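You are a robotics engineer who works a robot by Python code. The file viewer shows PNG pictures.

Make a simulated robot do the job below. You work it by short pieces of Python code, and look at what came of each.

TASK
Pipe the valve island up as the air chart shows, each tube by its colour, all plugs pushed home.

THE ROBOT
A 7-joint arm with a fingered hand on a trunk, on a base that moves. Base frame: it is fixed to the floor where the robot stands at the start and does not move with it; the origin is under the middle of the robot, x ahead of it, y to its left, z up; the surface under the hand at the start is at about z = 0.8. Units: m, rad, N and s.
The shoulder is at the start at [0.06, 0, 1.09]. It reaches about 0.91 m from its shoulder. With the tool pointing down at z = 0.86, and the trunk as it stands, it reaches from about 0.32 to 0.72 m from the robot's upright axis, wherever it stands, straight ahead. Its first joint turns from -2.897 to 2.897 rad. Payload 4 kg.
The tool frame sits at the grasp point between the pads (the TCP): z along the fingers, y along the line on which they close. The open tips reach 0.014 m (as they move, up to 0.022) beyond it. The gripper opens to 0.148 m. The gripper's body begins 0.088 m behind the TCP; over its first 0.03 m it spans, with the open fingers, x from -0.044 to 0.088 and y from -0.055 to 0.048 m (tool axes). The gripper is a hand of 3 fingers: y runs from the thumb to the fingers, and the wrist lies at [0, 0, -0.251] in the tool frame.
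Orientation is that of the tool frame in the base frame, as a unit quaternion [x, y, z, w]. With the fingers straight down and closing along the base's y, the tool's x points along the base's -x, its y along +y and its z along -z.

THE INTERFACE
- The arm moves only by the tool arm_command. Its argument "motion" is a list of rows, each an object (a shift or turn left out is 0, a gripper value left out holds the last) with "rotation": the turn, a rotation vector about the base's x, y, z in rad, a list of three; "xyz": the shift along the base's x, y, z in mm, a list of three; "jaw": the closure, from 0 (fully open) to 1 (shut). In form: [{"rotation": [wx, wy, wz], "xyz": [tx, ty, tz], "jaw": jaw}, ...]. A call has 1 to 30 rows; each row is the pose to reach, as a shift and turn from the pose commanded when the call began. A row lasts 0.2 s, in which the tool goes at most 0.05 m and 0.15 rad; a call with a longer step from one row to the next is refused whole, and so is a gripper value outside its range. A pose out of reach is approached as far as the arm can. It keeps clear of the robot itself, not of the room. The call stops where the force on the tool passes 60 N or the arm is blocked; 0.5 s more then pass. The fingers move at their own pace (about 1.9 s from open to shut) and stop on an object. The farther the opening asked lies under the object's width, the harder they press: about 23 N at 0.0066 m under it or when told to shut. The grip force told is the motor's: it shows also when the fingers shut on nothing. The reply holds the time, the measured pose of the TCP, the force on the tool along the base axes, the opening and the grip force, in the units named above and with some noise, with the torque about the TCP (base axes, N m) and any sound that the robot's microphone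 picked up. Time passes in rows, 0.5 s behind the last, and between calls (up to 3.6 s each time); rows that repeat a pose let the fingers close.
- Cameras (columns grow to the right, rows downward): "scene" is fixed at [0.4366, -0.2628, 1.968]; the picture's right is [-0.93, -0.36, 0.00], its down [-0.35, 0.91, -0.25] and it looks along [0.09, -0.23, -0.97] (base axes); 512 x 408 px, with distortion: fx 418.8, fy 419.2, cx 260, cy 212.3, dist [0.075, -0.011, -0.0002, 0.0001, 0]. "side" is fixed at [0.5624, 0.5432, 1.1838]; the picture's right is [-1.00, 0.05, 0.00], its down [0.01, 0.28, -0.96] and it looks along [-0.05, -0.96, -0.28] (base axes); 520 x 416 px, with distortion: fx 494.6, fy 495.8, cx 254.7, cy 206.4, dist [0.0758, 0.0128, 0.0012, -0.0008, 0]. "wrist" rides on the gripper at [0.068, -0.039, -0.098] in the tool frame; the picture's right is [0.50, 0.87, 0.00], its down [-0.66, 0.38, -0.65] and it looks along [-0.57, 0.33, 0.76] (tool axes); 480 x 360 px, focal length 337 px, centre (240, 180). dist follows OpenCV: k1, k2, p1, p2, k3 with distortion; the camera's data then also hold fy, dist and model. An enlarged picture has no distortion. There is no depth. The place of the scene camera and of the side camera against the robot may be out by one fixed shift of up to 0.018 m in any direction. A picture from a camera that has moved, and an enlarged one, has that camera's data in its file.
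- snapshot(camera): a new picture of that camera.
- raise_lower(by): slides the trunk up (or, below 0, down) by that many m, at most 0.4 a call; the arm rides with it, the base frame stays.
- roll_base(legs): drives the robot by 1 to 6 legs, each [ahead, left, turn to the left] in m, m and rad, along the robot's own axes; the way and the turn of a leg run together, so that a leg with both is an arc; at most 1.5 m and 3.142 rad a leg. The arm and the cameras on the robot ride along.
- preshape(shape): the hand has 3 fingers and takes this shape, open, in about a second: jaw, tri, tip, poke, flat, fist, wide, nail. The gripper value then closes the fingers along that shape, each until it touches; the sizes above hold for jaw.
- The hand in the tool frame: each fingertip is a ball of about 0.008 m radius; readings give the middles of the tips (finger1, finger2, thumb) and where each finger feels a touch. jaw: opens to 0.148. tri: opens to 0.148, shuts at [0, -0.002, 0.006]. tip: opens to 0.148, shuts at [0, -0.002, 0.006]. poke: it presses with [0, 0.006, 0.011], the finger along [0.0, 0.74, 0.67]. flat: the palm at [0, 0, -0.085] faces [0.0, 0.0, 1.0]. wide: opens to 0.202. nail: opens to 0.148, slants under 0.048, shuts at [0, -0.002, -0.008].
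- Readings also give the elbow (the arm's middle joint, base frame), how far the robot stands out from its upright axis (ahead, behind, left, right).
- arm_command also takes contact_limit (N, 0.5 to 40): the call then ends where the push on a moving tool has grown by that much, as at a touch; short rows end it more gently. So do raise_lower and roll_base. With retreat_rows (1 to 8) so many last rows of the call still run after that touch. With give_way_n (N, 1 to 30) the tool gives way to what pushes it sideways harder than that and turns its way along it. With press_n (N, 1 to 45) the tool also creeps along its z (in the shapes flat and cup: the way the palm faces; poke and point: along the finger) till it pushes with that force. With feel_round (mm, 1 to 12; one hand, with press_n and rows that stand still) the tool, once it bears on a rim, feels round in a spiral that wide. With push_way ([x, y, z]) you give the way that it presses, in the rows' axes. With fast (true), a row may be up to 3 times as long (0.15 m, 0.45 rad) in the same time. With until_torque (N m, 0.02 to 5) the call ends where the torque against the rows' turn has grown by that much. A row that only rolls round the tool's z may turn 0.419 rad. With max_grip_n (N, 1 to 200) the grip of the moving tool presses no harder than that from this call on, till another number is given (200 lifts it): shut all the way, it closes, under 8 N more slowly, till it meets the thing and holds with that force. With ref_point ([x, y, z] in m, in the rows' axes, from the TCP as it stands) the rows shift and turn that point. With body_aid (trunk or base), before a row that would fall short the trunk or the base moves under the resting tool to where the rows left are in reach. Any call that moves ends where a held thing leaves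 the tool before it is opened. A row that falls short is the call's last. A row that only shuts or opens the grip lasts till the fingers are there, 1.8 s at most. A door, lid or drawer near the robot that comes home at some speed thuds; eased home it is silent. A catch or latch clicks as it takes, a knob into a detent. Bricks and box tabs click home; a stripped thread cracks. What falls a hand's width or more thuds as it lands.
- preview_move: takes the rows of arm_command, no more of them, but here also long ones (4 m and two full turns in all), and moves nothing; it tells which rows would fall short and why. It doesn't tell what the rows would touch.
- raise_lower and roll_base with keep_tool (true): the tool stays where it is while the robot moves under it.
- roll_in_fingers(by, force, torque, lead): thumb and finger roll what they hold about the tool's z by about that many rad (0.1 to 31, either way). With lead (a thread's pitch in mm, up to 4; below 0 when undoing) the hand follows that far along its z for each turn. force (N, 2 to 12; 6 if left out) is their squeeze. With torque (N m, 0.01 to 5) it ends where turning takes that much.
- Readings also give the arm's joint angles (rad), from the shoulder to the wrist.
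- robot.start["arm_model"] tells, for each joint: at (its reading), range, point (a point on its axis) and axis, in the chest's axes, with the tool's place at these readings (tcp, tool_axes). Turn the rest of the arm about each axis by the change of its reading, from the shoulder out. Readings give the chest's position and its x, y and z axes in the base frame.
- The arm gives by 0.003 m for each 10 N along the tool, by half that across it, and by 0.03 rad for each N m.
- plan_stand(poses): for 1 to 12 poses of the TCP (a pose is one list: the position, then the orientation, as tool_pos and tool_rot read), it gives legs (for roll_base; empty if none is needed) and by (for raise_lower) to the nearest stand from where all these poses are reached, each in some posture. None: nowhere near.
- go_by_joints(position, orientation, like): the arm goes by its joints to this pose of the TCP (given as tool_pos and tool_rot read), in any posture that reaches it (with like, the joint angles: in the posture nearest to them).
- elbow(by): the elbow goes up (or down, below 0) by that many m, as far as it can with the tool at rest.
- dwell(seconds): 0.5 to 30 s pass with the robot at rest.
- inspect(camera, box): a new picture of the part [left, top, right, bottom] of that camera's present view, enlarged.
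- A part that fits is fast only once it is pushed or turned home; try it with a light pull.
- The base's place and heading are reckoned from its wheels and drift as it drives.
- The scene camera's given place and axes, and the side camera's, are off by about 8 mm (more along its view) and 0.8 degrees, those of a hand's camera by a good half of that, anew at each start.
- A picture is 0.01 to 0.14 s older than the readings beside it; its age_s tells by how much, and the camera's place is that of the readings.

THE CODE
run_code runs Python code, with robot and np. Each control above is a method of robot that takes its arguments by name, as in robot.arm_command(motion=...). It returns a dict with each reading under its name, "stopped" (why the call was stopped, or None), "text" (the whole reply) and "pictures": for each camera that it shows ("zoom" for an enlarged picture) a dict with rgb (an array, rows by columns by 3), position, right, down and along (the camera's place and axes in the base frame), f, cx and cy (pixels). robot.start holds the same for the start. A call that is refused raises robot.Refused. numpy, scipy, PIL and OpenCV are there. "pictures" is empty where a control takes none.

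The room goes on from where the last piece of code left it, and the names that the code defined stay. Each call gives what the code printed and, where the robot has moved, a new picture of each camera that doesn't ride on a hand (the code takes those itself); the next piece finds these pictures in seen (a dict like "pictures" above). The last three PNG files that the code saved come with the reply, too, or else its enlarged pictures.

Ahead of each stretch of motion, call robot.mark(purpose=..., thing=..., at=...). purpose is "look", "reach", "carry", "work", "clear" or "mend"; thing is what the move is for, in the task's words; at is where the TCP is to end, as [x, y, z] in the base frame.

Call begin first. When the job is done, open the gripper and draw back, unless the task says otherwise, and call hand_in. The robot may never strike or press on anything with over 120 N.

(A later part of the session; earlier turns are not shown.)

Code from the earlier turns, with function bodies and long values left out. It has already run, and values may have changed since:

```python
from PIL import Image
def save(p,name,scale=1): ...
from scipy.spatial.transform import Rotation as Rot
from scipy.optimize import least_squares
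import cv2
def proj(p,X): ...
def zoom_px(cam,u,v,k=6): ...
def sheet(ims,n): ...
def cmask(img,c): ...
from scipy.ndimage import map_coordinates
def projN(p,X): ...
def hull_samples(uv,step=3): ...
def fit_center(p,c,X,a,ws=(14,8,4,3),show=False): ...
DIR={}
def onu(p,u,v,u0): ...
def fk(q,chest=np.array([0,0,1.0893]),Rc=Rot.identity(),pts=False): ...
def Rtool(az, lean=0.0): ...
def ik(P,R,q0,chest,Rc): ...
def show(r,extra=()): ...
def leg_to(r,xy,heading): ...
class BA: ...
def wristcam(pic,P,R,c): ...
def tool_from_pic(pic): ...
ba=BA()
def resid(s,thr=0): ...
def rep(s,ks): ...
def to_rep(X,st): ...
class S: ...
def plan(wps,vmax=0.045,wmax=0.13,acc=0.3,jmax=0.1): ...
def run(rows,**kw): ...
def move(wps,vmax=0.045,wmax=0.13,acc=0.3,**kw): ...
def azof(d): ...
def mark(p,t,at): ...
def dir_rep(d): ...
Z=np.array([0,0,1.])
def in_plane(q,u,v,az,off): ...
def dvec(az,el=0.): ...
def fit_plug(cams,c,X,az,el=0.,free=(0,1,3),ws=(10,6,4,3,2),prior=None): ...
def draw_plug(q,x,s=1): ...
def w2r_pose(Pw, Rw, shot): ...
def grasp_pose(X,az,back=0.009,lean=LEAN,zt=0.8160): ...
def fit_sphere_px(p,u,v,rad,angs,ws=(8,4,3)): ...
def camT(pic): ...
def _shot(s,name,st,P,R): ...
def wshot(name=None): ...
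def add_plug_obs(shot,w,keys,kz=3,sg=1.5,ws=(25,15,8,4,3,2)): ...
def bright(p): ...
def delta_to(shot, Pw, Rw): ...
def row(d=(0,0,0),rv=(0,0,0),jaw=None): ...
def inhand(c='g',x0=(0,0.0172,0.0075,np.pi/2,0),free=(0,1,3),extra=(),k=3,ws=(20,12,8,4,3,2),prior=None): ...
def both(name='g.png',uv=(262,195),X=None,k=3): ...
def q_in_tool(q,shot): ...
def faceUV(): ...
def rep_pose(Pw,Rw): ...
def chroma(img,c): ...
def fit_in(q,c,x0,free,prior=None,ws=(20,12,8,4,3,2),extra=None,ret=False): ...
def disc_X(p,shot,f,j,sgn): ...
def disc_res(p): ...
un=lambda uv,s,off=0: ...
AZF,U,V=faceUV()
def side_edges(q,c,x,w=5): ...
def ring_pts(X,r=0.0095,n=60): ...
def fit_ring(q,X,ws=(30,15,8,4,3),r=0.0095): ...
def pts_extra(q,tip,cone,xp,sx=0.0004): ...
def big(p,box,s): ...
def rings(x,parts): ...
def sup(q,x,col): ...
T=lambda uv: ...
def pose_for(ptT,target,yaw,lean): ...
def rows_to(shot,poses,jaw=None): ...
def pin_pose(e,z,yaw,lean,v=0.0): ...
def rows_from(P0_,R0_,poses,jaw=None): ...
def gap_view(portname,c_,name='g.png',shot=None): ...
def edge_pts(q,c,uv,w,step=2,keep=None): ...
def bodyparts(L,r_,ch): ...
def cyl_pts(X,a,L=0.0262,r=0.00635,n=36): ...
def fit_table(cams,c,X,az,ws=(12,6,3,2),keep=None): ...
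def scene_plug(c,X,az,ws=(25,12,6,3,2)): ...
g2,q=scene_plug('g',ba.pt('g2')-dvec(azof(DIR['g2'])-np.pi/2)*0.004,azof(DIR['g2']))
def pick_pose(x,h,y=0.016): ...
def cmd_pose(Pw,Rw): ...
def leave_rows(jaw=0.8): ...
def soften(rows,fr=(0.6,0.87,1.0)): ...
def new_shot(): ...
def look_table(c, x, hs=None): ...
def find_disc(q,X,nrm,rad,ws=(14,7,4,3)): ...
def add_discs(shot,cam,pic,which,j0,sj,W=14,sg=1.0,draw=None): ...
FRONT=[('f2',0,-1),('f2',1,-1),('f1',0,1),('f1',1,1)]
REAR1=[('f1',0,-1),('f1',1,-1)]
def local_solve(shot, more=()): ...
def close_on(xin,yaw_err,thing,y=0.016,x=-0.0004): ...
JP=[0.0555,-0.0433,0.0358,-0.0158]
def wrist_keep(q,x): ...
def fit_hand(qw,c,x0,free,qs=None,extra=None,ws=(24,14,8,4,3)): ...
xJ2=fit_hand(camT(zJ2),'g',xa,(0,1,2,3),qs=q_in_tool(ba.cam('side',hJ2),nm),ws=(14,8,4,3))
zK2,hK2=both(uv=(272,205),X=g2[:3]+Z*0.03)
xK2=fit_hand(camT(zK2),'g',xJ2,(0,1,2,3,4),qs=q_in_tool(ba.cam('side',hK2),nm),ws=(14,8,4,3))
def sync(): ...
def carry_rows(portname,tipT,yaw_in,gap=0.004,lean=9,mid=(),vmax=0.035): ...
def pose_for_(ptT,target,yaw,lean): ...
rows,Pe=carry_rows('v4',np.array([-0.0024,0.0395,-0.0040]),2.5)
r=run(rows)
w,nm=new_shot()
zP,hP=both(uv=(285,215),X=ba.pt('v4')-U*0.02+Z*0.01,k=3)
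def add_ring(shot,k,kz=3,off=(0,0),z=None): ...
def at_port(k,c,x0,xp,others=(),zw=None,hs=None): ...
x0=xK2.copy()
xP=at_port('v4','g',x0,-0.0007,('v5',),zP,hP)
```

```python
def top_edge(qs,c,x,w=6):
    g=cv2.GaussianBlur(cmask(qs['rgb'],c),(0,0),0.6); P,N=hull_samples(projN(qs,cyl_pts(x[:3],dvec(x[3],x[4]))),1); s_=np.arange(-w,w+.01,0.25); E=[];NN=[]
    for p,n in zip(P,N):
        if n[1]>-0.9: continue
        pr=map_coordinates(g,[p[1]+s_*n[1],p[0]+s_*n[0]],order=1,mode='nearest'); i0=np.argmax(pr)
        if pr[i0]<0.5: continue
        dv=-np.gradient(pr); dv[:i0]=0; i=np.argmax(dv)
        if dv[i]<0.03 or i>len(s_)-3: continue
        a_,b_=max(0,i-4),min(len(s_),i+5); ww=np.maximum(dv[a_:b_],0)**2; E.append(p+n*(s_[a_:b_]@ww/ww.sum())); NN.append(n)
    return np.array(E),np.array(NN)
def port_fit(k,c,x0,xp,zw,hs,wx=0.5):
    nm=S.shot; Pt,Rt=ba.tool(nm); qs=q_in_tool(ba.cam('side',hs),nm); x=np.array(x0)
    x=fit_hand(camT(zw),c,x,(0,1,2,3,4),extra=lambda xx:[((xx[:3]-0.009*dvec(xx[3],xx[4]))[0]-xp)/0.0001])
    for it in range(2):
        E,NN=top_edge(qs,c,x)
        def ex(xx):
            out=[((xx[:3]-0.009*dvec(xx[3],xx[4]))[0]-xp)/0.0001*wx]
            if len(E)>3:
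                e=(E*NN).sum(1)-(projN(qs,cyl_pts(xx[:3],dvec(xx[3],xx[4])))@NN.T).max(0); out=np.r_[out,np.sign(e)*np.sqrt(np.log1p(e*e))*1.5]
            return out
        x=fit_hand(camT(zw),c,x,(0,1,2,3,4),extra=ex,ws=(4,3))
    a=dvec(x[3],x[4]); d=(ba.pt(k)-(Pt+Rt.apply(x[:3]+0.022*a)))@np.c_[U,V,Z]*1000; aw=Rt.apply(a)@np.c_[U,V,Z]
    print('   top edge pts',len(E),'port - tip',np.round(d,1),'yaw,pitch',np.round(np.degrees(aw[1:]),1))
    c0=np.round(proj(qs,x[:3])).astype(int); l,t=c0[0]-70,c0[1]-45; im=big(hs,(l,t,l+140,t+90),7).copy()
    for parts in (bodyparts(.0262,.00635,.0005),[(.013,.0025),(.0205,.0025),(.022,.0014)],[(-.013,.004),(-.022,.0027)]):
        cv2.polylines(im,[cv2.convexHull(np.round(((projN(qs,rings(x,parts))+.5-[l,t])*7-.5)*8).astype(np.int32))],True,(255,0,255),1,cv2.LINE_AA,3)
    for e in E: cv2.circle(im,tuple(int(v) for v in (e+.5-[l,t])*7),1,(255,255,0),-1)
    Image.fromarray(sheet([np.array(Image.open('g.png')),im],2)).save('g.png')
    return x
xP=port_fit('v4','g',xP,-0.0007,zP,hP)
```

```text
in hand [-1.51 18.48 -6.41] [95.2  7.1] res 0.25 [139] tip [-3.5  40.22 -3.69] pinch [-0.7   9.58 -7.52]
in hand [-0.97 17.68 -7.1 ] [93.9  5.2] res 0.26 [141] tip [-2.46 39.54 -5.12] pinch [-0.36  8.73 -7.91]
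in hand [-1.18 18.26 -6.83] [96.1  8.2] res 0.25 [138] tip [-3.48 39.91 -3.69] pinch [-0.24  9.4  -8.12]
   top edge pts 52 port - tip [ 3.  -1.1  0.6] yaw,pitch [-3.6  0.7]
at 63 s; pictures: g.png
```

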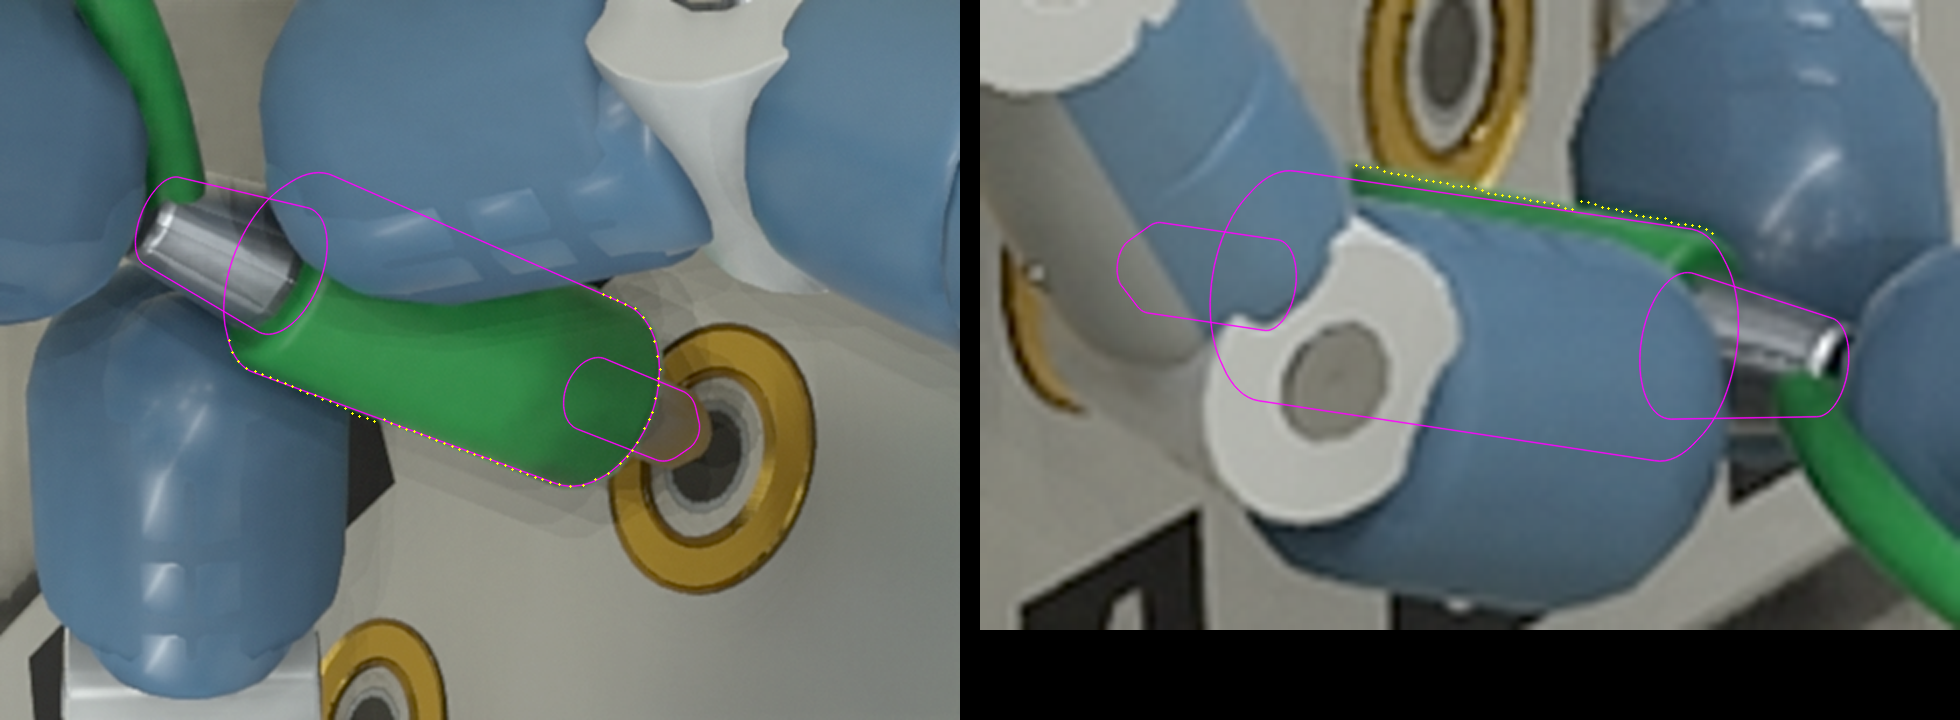

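```python
_wk=wrist_keep
def wrist_keep(q,x):
    k0=_wk(q,x); ax=proj(q,x[:3]+0.01*dvec(x[3],x[4]))-proj(q,x[:3]); ax/=np.linalg.norm(ax); c0=proj(q,x[:3]); half=np.max((projN(q,cyl_pts(x[:3],dvec(x[3],x[4])))-c0)@ax)
    return lambda p,n:k0(p,n) and n@ax>-0.2 and (p-c0)@ax/half>-0.62
xP=port_fit('v4','g',xP,-0.0007,zP,hP)
```

```text
in hand [-1.51 18.48 -6.55] [95.3  8. ] res 0.28 [121] tip [-3.51 40.18 -3.51] pinch [-0.69  9.61 -7.8 ]
in hand [-1.21 18.44 -6.91] [96.9  9.9] res 0.37 [125] tip [-3.81 39.95 -3.11] pinch [-0.14  9.63 -8.46]
in hand [-1.27 18.68 -6.84] [97.9 11.2] res 0.48 [124] tip [-4.23 40.06 -2.57] pinch [-0.06  9.93 -8.59]
   top edge pts 49 port - tip [ 2.7 -0.3  1.6] yaw,pitch [-5.3 -2.4]
at 63 s; pictures: g.png
```

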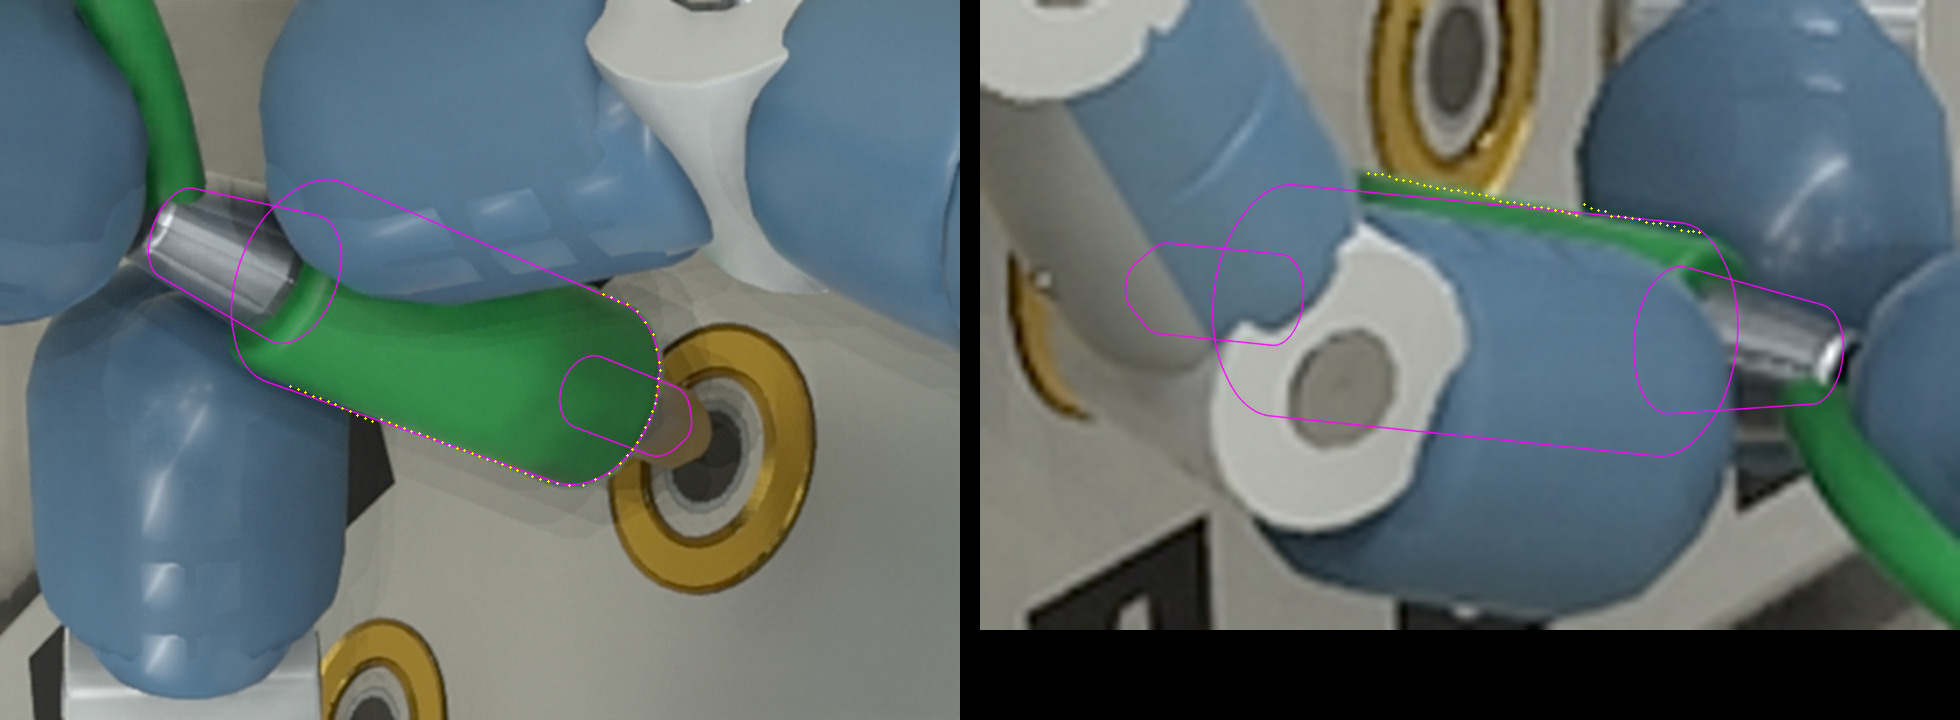

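```python
from scipy.spatial import ConvexHull
def sdist(uv,E):
    eq=ConvexHull(uv).equations; return (E@eq[:,:2].T+eq[:,2]).max(1)
def rob(e,sc=1.0): return np.sign(e)*sc*np.sqrt(np.log1p((e/sc)**2))
def overlay(q,x,sc,box=None,pts=()):
    box=box or (0,0,q['rgb'].shape[1],q['rgb'].shape[0]); im=cv2.resize(big(q,box,1),None,fx=sc,fy=sc,interpolation=cv2.INTER_CUBIC); o=np.array(box[:2])
    for parts in (bodyparts(.0262,.00635,.0005),[(.013,.0025),(.0205,.0025),(.022,.0014)],[(-.013,.004),(-.022,.0027)]):
        cv2.polylines(im,[cv2.convexHull(np.round(((projN(q,rings(x,parts))+.5-o)*sc-.5)*8).astype(np.int32))],True,(255,0,255),1,cv2.LINE_AA,3)
    for e in pts[::2]: cv2.circle(im,tuple(int(round(v)) for v in (e+.5-o)*sc-.5),1,(255,255,0),-1)
    return im
def fit_hand(qw,c,x0,free,qs=None,top=False,xp=None,wx=0.5,ws=(24,14,8,4,3,3),extra=None):
    x=np.array(x0,float); free=list(free); body=lambda x:cyl_pts(x[:3],dvec(x[3],x[4]))
    for w in ws:
        D=[(qw,edge_pts(qw,c,projN(qw,body(x)),w,keep=wrist_keep(qw,x))[0],1.)]
        if qs is not None:
            E=top_edge(qs,c,x,w=max(4,w/2))[0] if top else edge_pts(qs,c,projN(qs,body(x)),max(3,w/2),step=1)[0]
            D.append((qs,E,1.5 if top else 1.))
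        def f(y):
            xx=x.copy(); xx[free]=y; pts=body(xx); out=[rob(sdist(projN(q,pts),E),max(1,w/5))*k for q,E,k in D if len(E)>3]
            if xp is not None: out.append([((xx[:3]-0.009*dvec(xx[3],xx[4]))[0]-xp)/0.0001*wx])
            if w>5: out.append((xx-x0)[3:]/0.03)
            if extra is not None: out.append(extra(xx))
            return np.concatenate(out)
        s=least_squares(f,x[free],x_scale=np.array([.001,.001,.001,.03,.03])[free]); x[free]=s.x
    print('in hand',np.round(x[:3]*1000,2),np.round(np.degrees(x[3:]),1),'res',round(float(np.median(abs(s.fun))),2),[len(d[1]) for d in D],'tip',np.round((x[:3]+0.022*dvec(x[3],x[4]))*1000,2),'pinch',np.round((x[:3]-0.009*dvec(x[3],x[4]))*1000,2))
    ims=[overlay(qw,x,2,pts=D[0][1])]
    if qs is not None:
        c0=np.round(proj(qs,x[:3])).astype(int); h=int(0.024*qs['f']/((x[:3]-qs['position'])@qs['along'])*1.3); ims.append(overlay(qs,x,480/h,(c0[0]-h,c0[1]-h*3//4,c0[0]+h,c0[1]+h*3//4),D[1][1]))
    Image.fromarray(sheet(ims,len(ims))).save('g.png'); return x
def fit_table(cams,c,X,az,ws=(12,6,3,2),keep=None):
    y=np.r_[X[:2],az]; zp_=ba.p['zplug'][0]; mk=lambda y:cyl_pts(np.r_[y[:2],zp_],dvec(y[2]))
    for w in ws:
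        D=[]
        for q in cams:
            rgb=np.asarray(q['rgb']).astype(float); E,NN=edge_pts(q,c,projN(q,mk(y)),w,step=1.5)
            if len(E)<5: continue
            o=np.clip(np.round(E+3*NN).astype(int),0,[rgb.shape[1]-1,rgb.shape[0]-1]); col=rgb[o[:,1],o[:,0]]
            D.append((q,E[(col[:,2]-col[:,0])<0.10*col.mean(1)+3]))
        s=least_squares(lambda y:np.r_[np.concatenate([rob(sdist(projN(q,mk(y)),E),max(0.8,w/5)) for q,E in D]),(y[2]-az)/0.03*(w>8)],y,x_scale=[.001,.001,.03]); y=s.x
    x=np.r_[y[:2],zp_,y[2],0]; print('plug',np.round(x[:3],4),'moved',np.round((x[:2]-X[:2])*1000,1),'az',round(np.degrees(y[2]),1),'res',round(np.median(abs(s.fun)),2),len(s.fun))
    return x
def port_err(k,x):
    Pt,Rt=ba.tool(S.shot); a=dvec(x[3],x[4]); d=(ba.pt(k)-(Pt+Rt.apply(x[:3]+0.022*a)))@np.c_[U,V,Z]*1000; aw=Rt.apply(a)@np.c_[U,V,Z]
    print('   port - tip',np.round(d,1),'yaw,pitch',np.round(np.degrees(aw[1:]),1)); return d
qs=q_in_tool(ba.cam('side',hP),nm)
for kw in (dict(xp=-0.0007),dict(qs=qs,top=True),dict(qs=qs,top=True,xp=-0.0007)):
    xP=fit_hand(camT(zP),'g',x0,(0,1,2,3,4),**kw); port_err('v4',xP)
```

```text
in hand [-1.33 18.15 -6.76] [94.5  6.7] res 0.23 [124] tip [-3.05 39.93 -4.18] pinch [-0.63  9.24 -7.81]
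   port - tip [ 3.1 -1.5  0.1] yaw,pitch [-2.1  2.2]
in hand [-0.56 17.42 -7.62] [95.   6.9] res 0.25 [126, 53] tip [-2.47 39.18 -4.97] pinch [ 0.22  8.52 -8.7 ]
   port - tip [ 4.  -2.  -0.6] yaw,pitch [-2.6  2. ]
in hand [-0.68 17.42 -7.52] [94.2  6.2] res 0.3 [126, 53] tip [-2.28 39.23 -5.14] pinch [-0.02  8.49 -8.5 ]
   port - tip [ 4.  -2.2 -0.8] yaw,pitch [-1.7  2.7]
at 63 s; pictures: g.png
```

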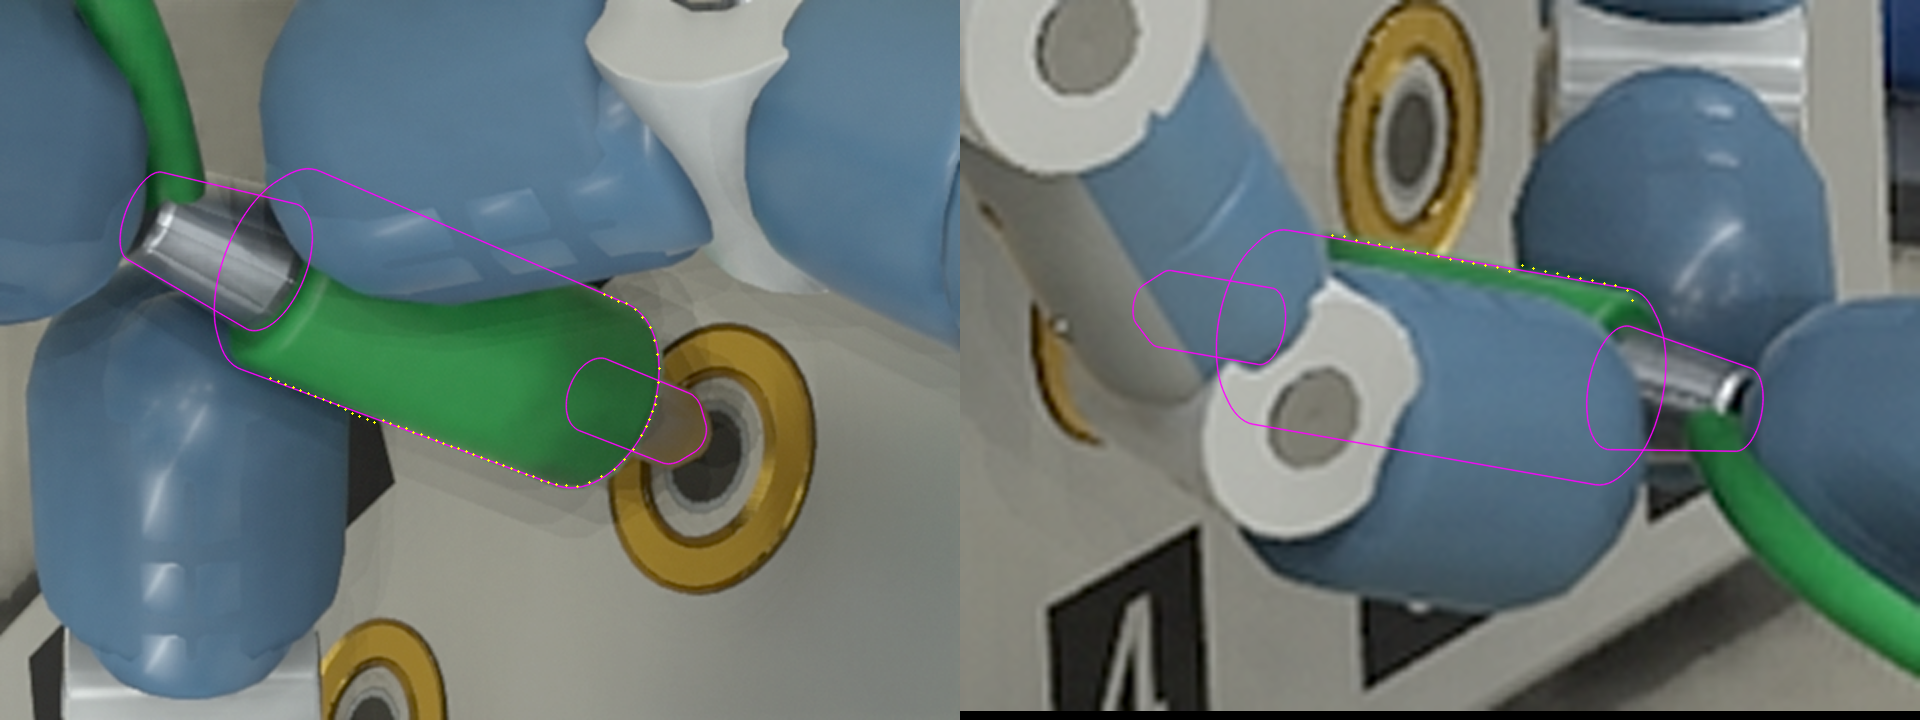

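```python
class Ins: pass
def enter(k,x,thing,yaw=None,e_end=0.0035):
    Ins.k=k; Ins.port=ba.pt(k); a=dvec(x[3],x[4]); Ins.tip=x[:3]+0.022*a; Ins.pin=x[:3]-0.010*a; Ins.thing=thing
    Pt,Rt=ba.tool(S.shot); yv=Rt.apply([0,1,0]); Ins.yaw=np.degrees(np.arctan2(yv@V,yv@U)) if yaw is None else yaw; lean=np.degrees(np.arcsin(yv[2]))
    u0=(Pt+Rt.apply(Ins.tip)-Ins.port)@U
    us=[min(u0+0.001,-0.0015),-0.0005,0.0015,e_end]
    ps=[pose_for_(Ins.tip,Ins.port+U*u+Z*0.0001,Ins.yaw,lean+0.2*i) for i,u in enumerate(us)]
    rows=rows_from(Pt,Rt,ps); print(np.round([q_['xyz'] for q_ in rows],1).tolist()); Ins.P,Ins.R=ps[-1]; Ins.lean=lean+0.6
    mark('work',thing,S.P+np.array(rows[-1]['xyz'])/1000)
    r=run(rows,contact_limit=4); show(r,['touch'])
    w,nm=new_shot(); z=zoom_px('wrist',312,222,k=5); z2=zoom_px('wrist',275,205,k=2.4)
    Image.fromarray(sheet([big(z,(0,0,480,360),2),big(z2,(0,0,480,360),2)],2)).save('g.png'); return r
xP=np.array([-0.00095,0.01775,-0.0072,np.radians(94.4),np.radians(6.4)]); port_err('v4',xP)
r=enter('v4',xP,'green tube plug into valve 4',yaw=3.0)
```

```text
port - tip [ 3.6 -1.9 -0.4] yaw,pitch [-1.9  2.5]
[[0.0, -2.5, -0.3], [2.0, -3.3, -0.5], [3.8, -4.1, -0.6], [5.7, -4.9, -0.7]]
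time 64.2; stopped None; tool_pos [0.6792, -0.5759, 0.839]; ft_force [-2.0, 0.7, 0.7]; ft_torque [0.01, -0.01, -0.02]; width 0.0117; gripper_force 3.6; joint angles [-0.632, 1.257, -0.901, 0.995, 0.944, 1.075, -0.188]; touch [[0.0062, 0.0047, -0.0072], [-0.0061, 0.0055, -0.0069], None];
at 64 s; pictures: scene, side, g.png
```

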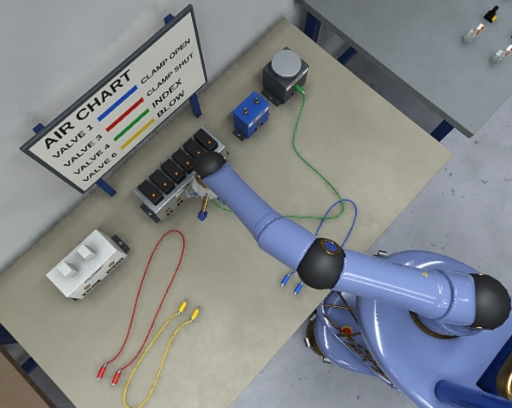

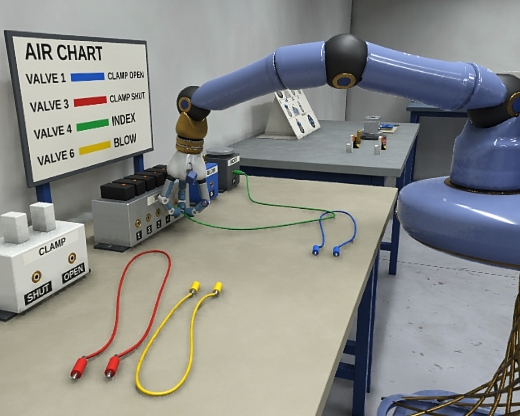

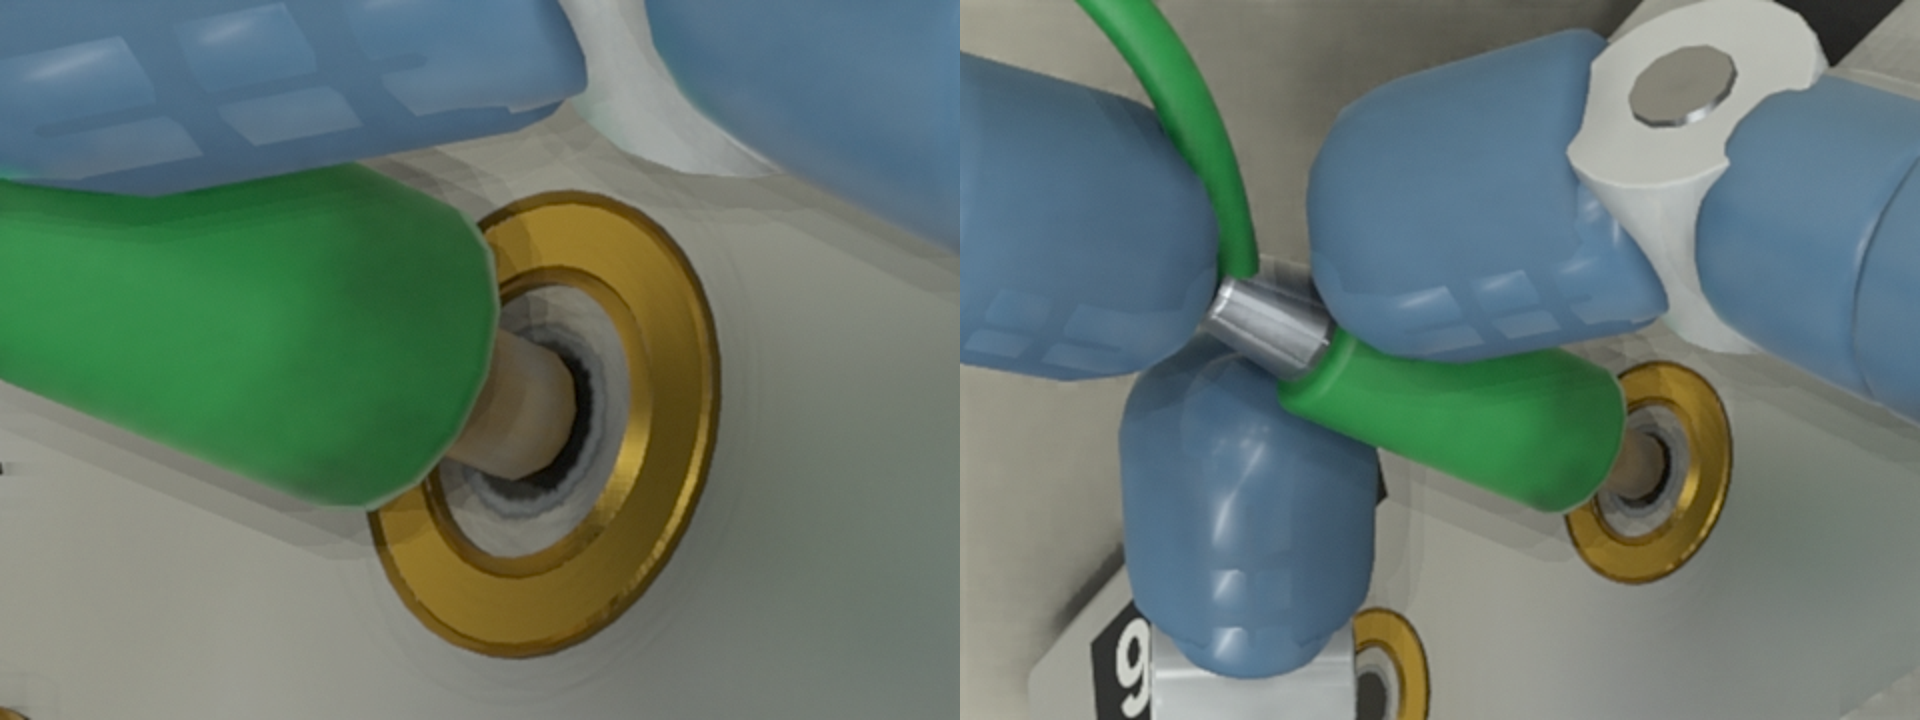

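```python
def push(es=(.005,.007,.009,.011,.013,.015,.0167),grip=11,lean1=21.,z1=-0.0006,limit=17):
    o=(Ins.P+Ins.R.apply(Ins.pin)-Ins.port)@np.c_[U,V,Z]; e0=o[0]+0.032; ps=[]
    for e in es:
        f=(e-e0)/(es[-1]-e0); g=min(1,f*2)
        ps.append(pose_for_(Ins.pin,Ins.port+U*(e-0.032)+V*o[1]*(1-0.7*g)+Z*(o[2]*(1-g)+z1*g),Ins.yaw,Ins.lean+(lean1-Ins.lean)*f**0.9))
    rows=rows_from(Ins.P,Ins.R,ps,jaw=1.0); print(np.round(o*1000,1),np.round([q_['xyz'] for q_ in rows],1).tolist())
    mark('work',Ins.thing,S.P+np.array(rows[-1]['xyz'])/1000)
    r=run(rows,contact_limit=limit,max_grip_n=grip); Ins.P,Ins.R=ps[-1]; Ins.lean=lean1; show(r,['fingertips','touch']); print([l for l in r['text'].split('\n') if 'heard' in l])
    gap_view(Ins.k,None); return r
r=push()
```

```text
[-28.4   0.8  -1.6] [[1.5, -0.8, 0.1], [3.6, -1.8, 0.2], [5.7, -2.8, 0.3], [7.8, -3.8, 0.3], [9.9, -4.7, 0.2], [12.0, -5.6, 0.0], [13.8, -6.3, -0.1]]
time 66.0; stopped None; tool_pos [0.6863, -0.5793, 0.8382]; ft_force [-16.9, 6.5, 0.5]; ft_torque [-0.02, -0.03, 0.0]; width 0.0117; gripper_force 11.0; joint angles [-0.738, 1.197, -0.901, 1.25, 1.08, 0.773, -0.354]; fingertips [[0.0108, 0.0021, -0.0087], [-0.0109, 0.0008, -0.0096], [-0.0006, -0.0148, -0.0094]]; touch [[0.0067, 0.0025, -0.0072], [-0.0056, 0.0021, -0.0075], [0.0003, -0.0086, -0.0084]]; 
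[]
ring [21.1 12.2] 1.012
at 66 s; pictures: scene, side, g.png
```

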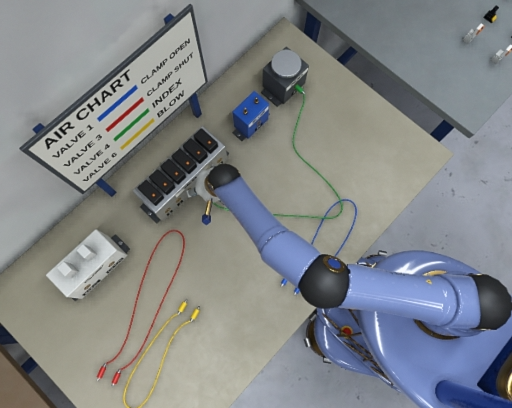

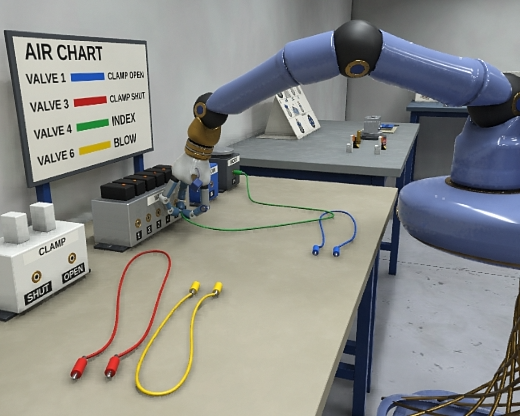

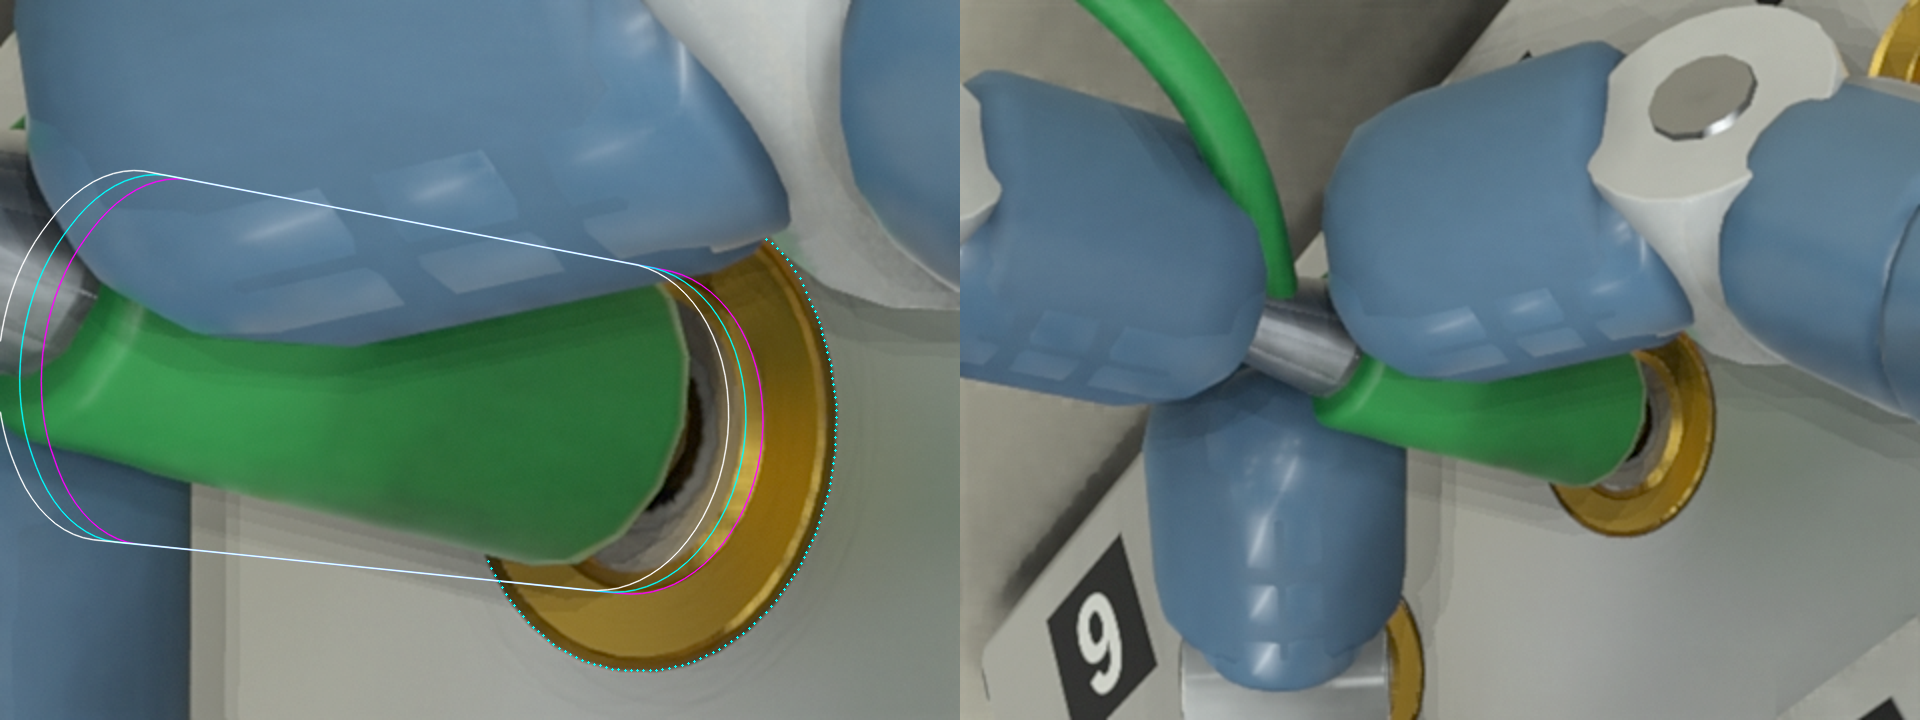

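```python
w,nm=new_shot(); zQ,hQ=both(uv=(275,205),X=ba.pt('v4')-U*0.02+Z*0.01,k=3)
Pt,Rt=ba.tool(nm); ba.p['n_'+nm][:3]=[-0.002,0.0015,0]
add_ring(nm,'v4',z=zQ); add_discs(nm,'side',hQ,REAR1,JP,0.002,W=20); add_discs(nm,'wrist',S.w,REAR1,JP,0.002,W=14); local_solve(nm)
Pt,Rt=ba.tool(nm); aw=Rt.inv().apply(U*np.cos(0.12)+Z*np.sin(0.12)); x0=np.r_[Rt.inv().apply(ba.pt('v4')-U*0.0175-Z*0.002-Pt),azof(aw),np.arcsin(aw[2])]
qs=q_in_tool(ba.cam('side',hQ),nm)
xQ=fit_hand(camT(zQ),'g',x0,(0,1,2,3,4),qs=qs,top=True); port_err('v4',xQ)
print('rear',(Pt+Rt.apply(xQ[:3]-0.01*dvec(xQ[3],xQ[4]))-ba.pt('v4'))@np.c_[U,V,Z]*1000,'cmd',(Ins.P-Pt)@np.c_[U,V,Z]*1000,np.degrees((Ins.R*Rt.inv()).as_rotvec()@np.c_[U,V,Z]))
```

```text
ring v4 [2.7 2.3] 1.024 59
 disc side f1 0 [208.6 172. ] [6.5 4.9] 1.03 52
 disc side f1 1 [235.8 235.3] [10.6  5.1] 1.03 60
 disc wrist f1 0 [434.1 180.3] [-14.6  -3.3] 1.02 46
 disc wrist f1 1 [316.1 144.7] [-15.1  -3. ] 1.03 57
solve (np.float64(14.813672912427712), 20) n [-2.98  1.74  0.16  0.18 -0.3   1.02] sd [0.39 0.82 0.43] [ 0.9 -1.3 -3.3  1.9  0.2  0.1 -0.2  0.5 -1.   1.1 -2.   1.4 -0.7 -0.2 -1.1  1.  -0.1  0.3  0.2  3. ]
in hand [-1.8  13.47 -4.79] [90.  10.5] res 0.26 [106, 17] tip [-1.8  35.1  -0.77] pinch [-1.8   4.62 -6.43]
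   port - tip [-3.9 -1.  -2. ] yaw,pitch [ 3.2 10.2]
rear [-27.565   -0.7308  -3.7415] cmd [ 9.0726 -0.8108  0.0443] [ 0.0565 -0.1842 -0.2294]
at 66 s; pictures: g.png
```

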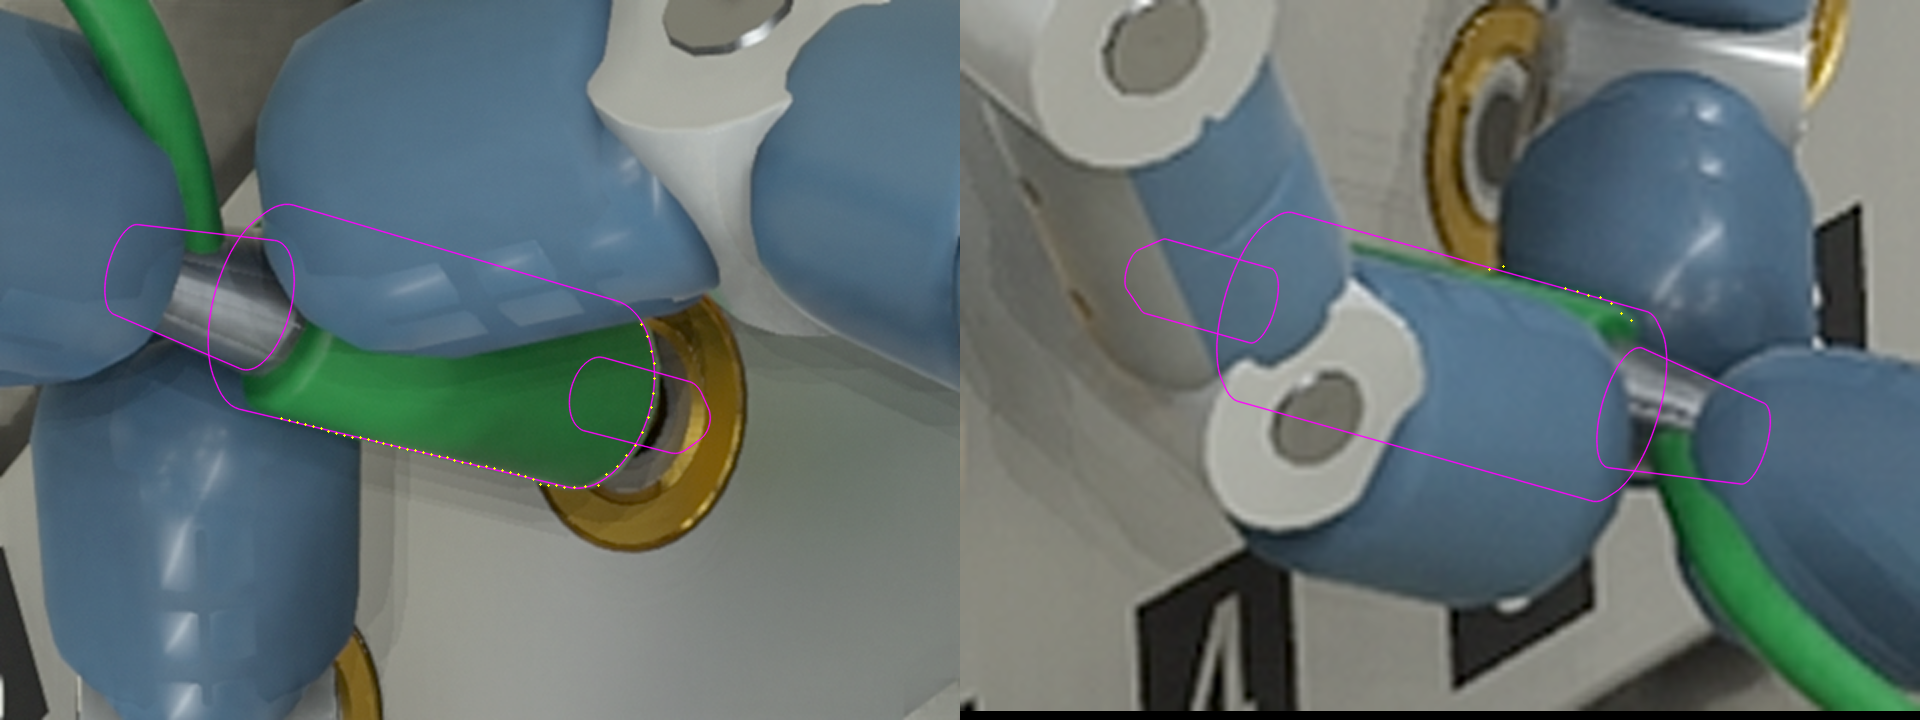

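```python
def nudge(du,dv,dz,n=3,hold=1,**kw):
    d=U*du+V*dv+Z*dz; ps=[(Ins.P+d*f,Ins.R) for f in list(np.arange(1,n+1)/n)+[1]*hold]
    r=run(rows_from(Ins.P,Ins.R,ps),**kw); Ins.P=ps[-1][0]; show(r,['fingertips','touch']); print([l for l in r['text'].split('\n') if 'heard' in l]); gap_view(Ins.k,None); return r
mark('mend','green tube plug into valve 4',S.P+Z*0.003)
r=nudge(-0.0015,0,0.003)
```

```text
time 66.8; stopped None; tool_pos [0.6902, -0.5805, 0.8413]; ft_force [-9.6, 4.5, 0.1]; ft_torque [0.03, -0.01, 0.01]; width 0.0114; gripper_force 10.9; joint angles [-0.737, 1.194, -0.904, 1.244, 1.075, 0.778, -0.349]; fingertips [[0.0114, 0.003, -0.0088], [-0.0112, 0.0015, -0.0083], [-0.0001, -0.013, -0.0103]]; touch [[0.0064, 0.0031, -0.0062], [-0.0061, 0.0012, -0.0059], [0.0, -0.0086, -0.0082]]; 
['heard: snap']
ring [  9.9 -24.4] 1.03
at 67 s; pictures: scene, side, g.png
```

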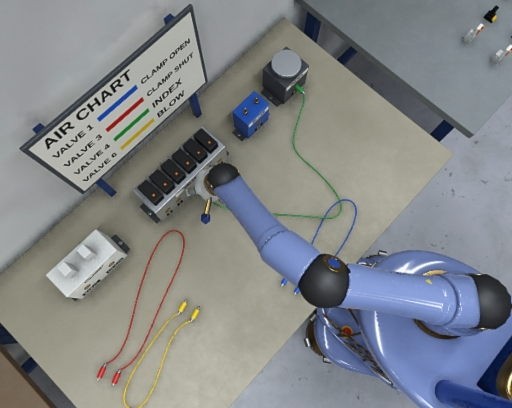

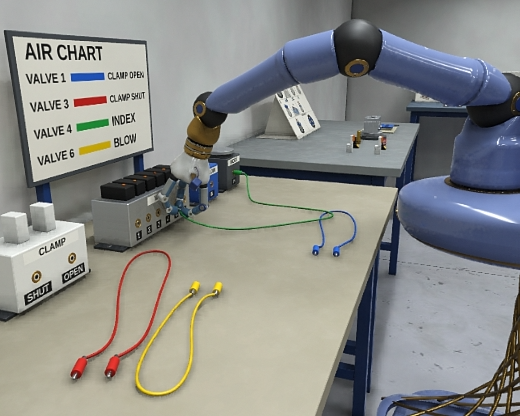

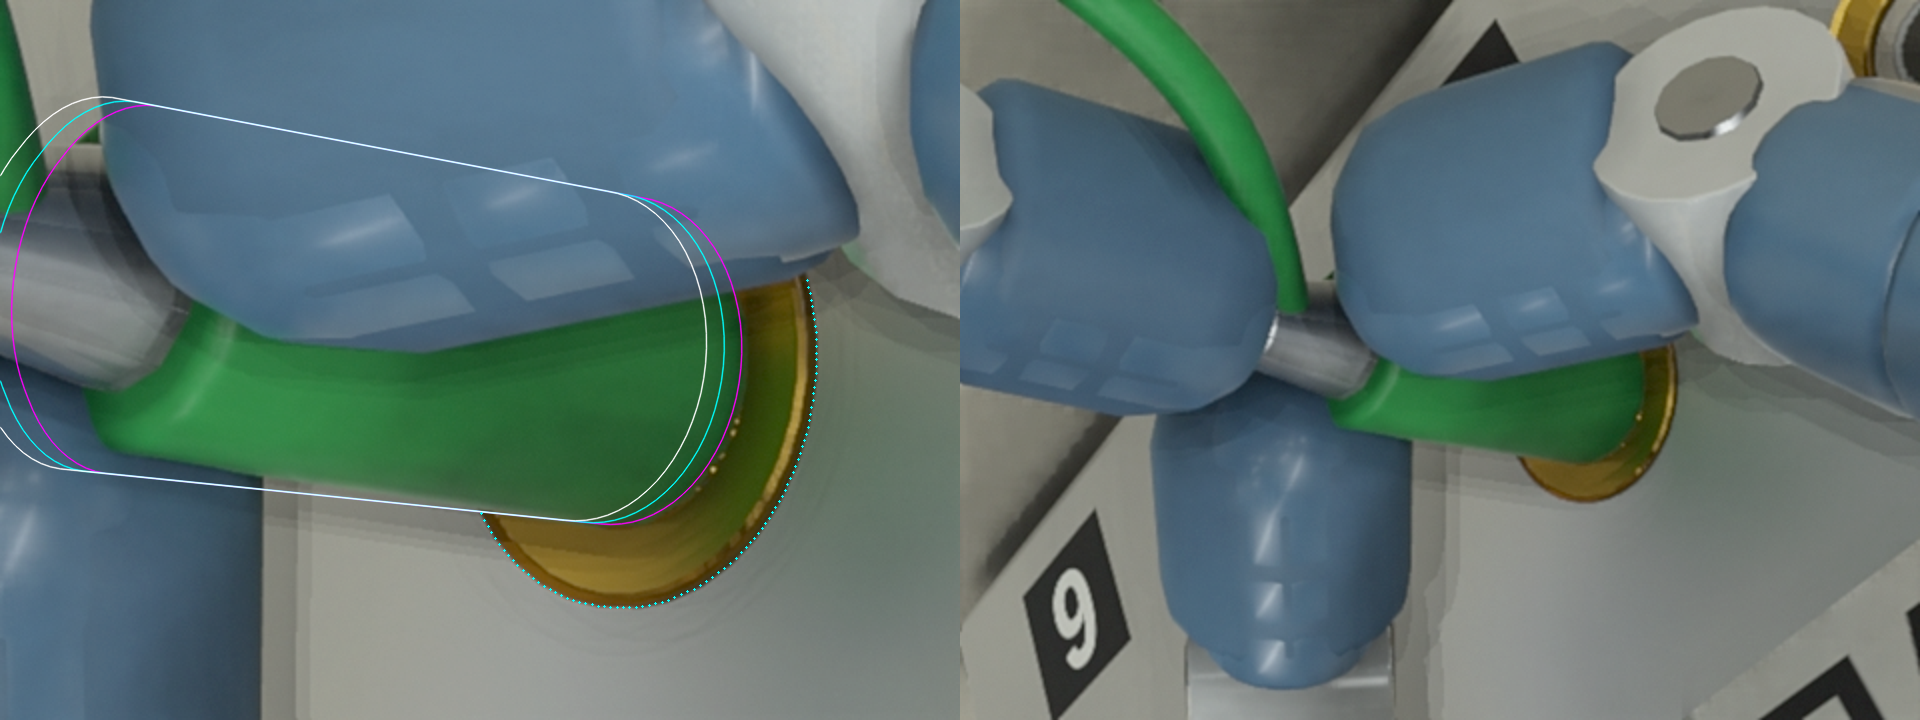

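```python
y1,q=scene_plug('y',ba.pt('y1'),azof(DIR['y1']),ws=(8,4,3,2)); y2=fit_table([q],'y',ba.pt('y2'),azof(DIR['y2']),ws=(8,4,3,2))
Image.fromarray(draw_plug(q,y1,2)).save('hC.png')
def release_rows(wps,pull=10.,**kw):
    Ur=dir_rep(U); P0_,j0=S.P.copy(),S.jaw
    head=[row(-Ur*pull*0.5),row(-Ur*pull),row(-Ur*pull,jaw=0.8)]
    S.P=P0_-Ur*pull/1000; S.jaw=0.8
    try: tail=plan([(S.P-Ur*0.012+Z*0.03,S.R,0.8)]+list(wps),acc=0.25,**kw)
    finally: S.P,S.jaw=P0_,j0
    for q_ in tail: q_['xyz']=[float(v) for v in np.array(q_['xyz'])-Ur*pull]
    return head,tail
def run_release(wps,thing,nxt,pull=10.,soft=False,**kw):
    head,tail=release_rows(wps,pull,**kw)
    if soft: tail=soften(tail)
    mark('work',thing+', light pull',S.P-dir_rep(U)*pull/1000)
    r=run(head[:2],max_grip_n=7); show(r,['touch']); gap_view(Ins.k,None,'gap.png')
    return r
r=run_release([],'green tube plug in valve 4',None)
```

```text
plug [ 0.6268 -0.2371  0.8079] moved [-0.1  0.3] az -97.9 res 0.06 155
plug [ 0.5883 -0.2319  0.8079] moved [-0.1  0.3] az -97.6 res 0.05 155
time 67.7; stopped None; tool_pos [0.6826, -0.5787, 0.8436]; ft_force [-0.4, 1.0, -1.0]; ft_torque [-0.01, -0.02, 0.0]; width 0.0073; gripper_force 7.3; joint angles [-0.754, 1.171, -0.899, 1.29, 1.079, 0.757, -0.367]; touch [[0.0057, 0.007, -0.006], [-0.0026, 0.0029, -0.0063], None]; 
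ring [17.9 -0.1] 1.039
at 68 s; pictures: scene, side, hC.png, gap.png
```

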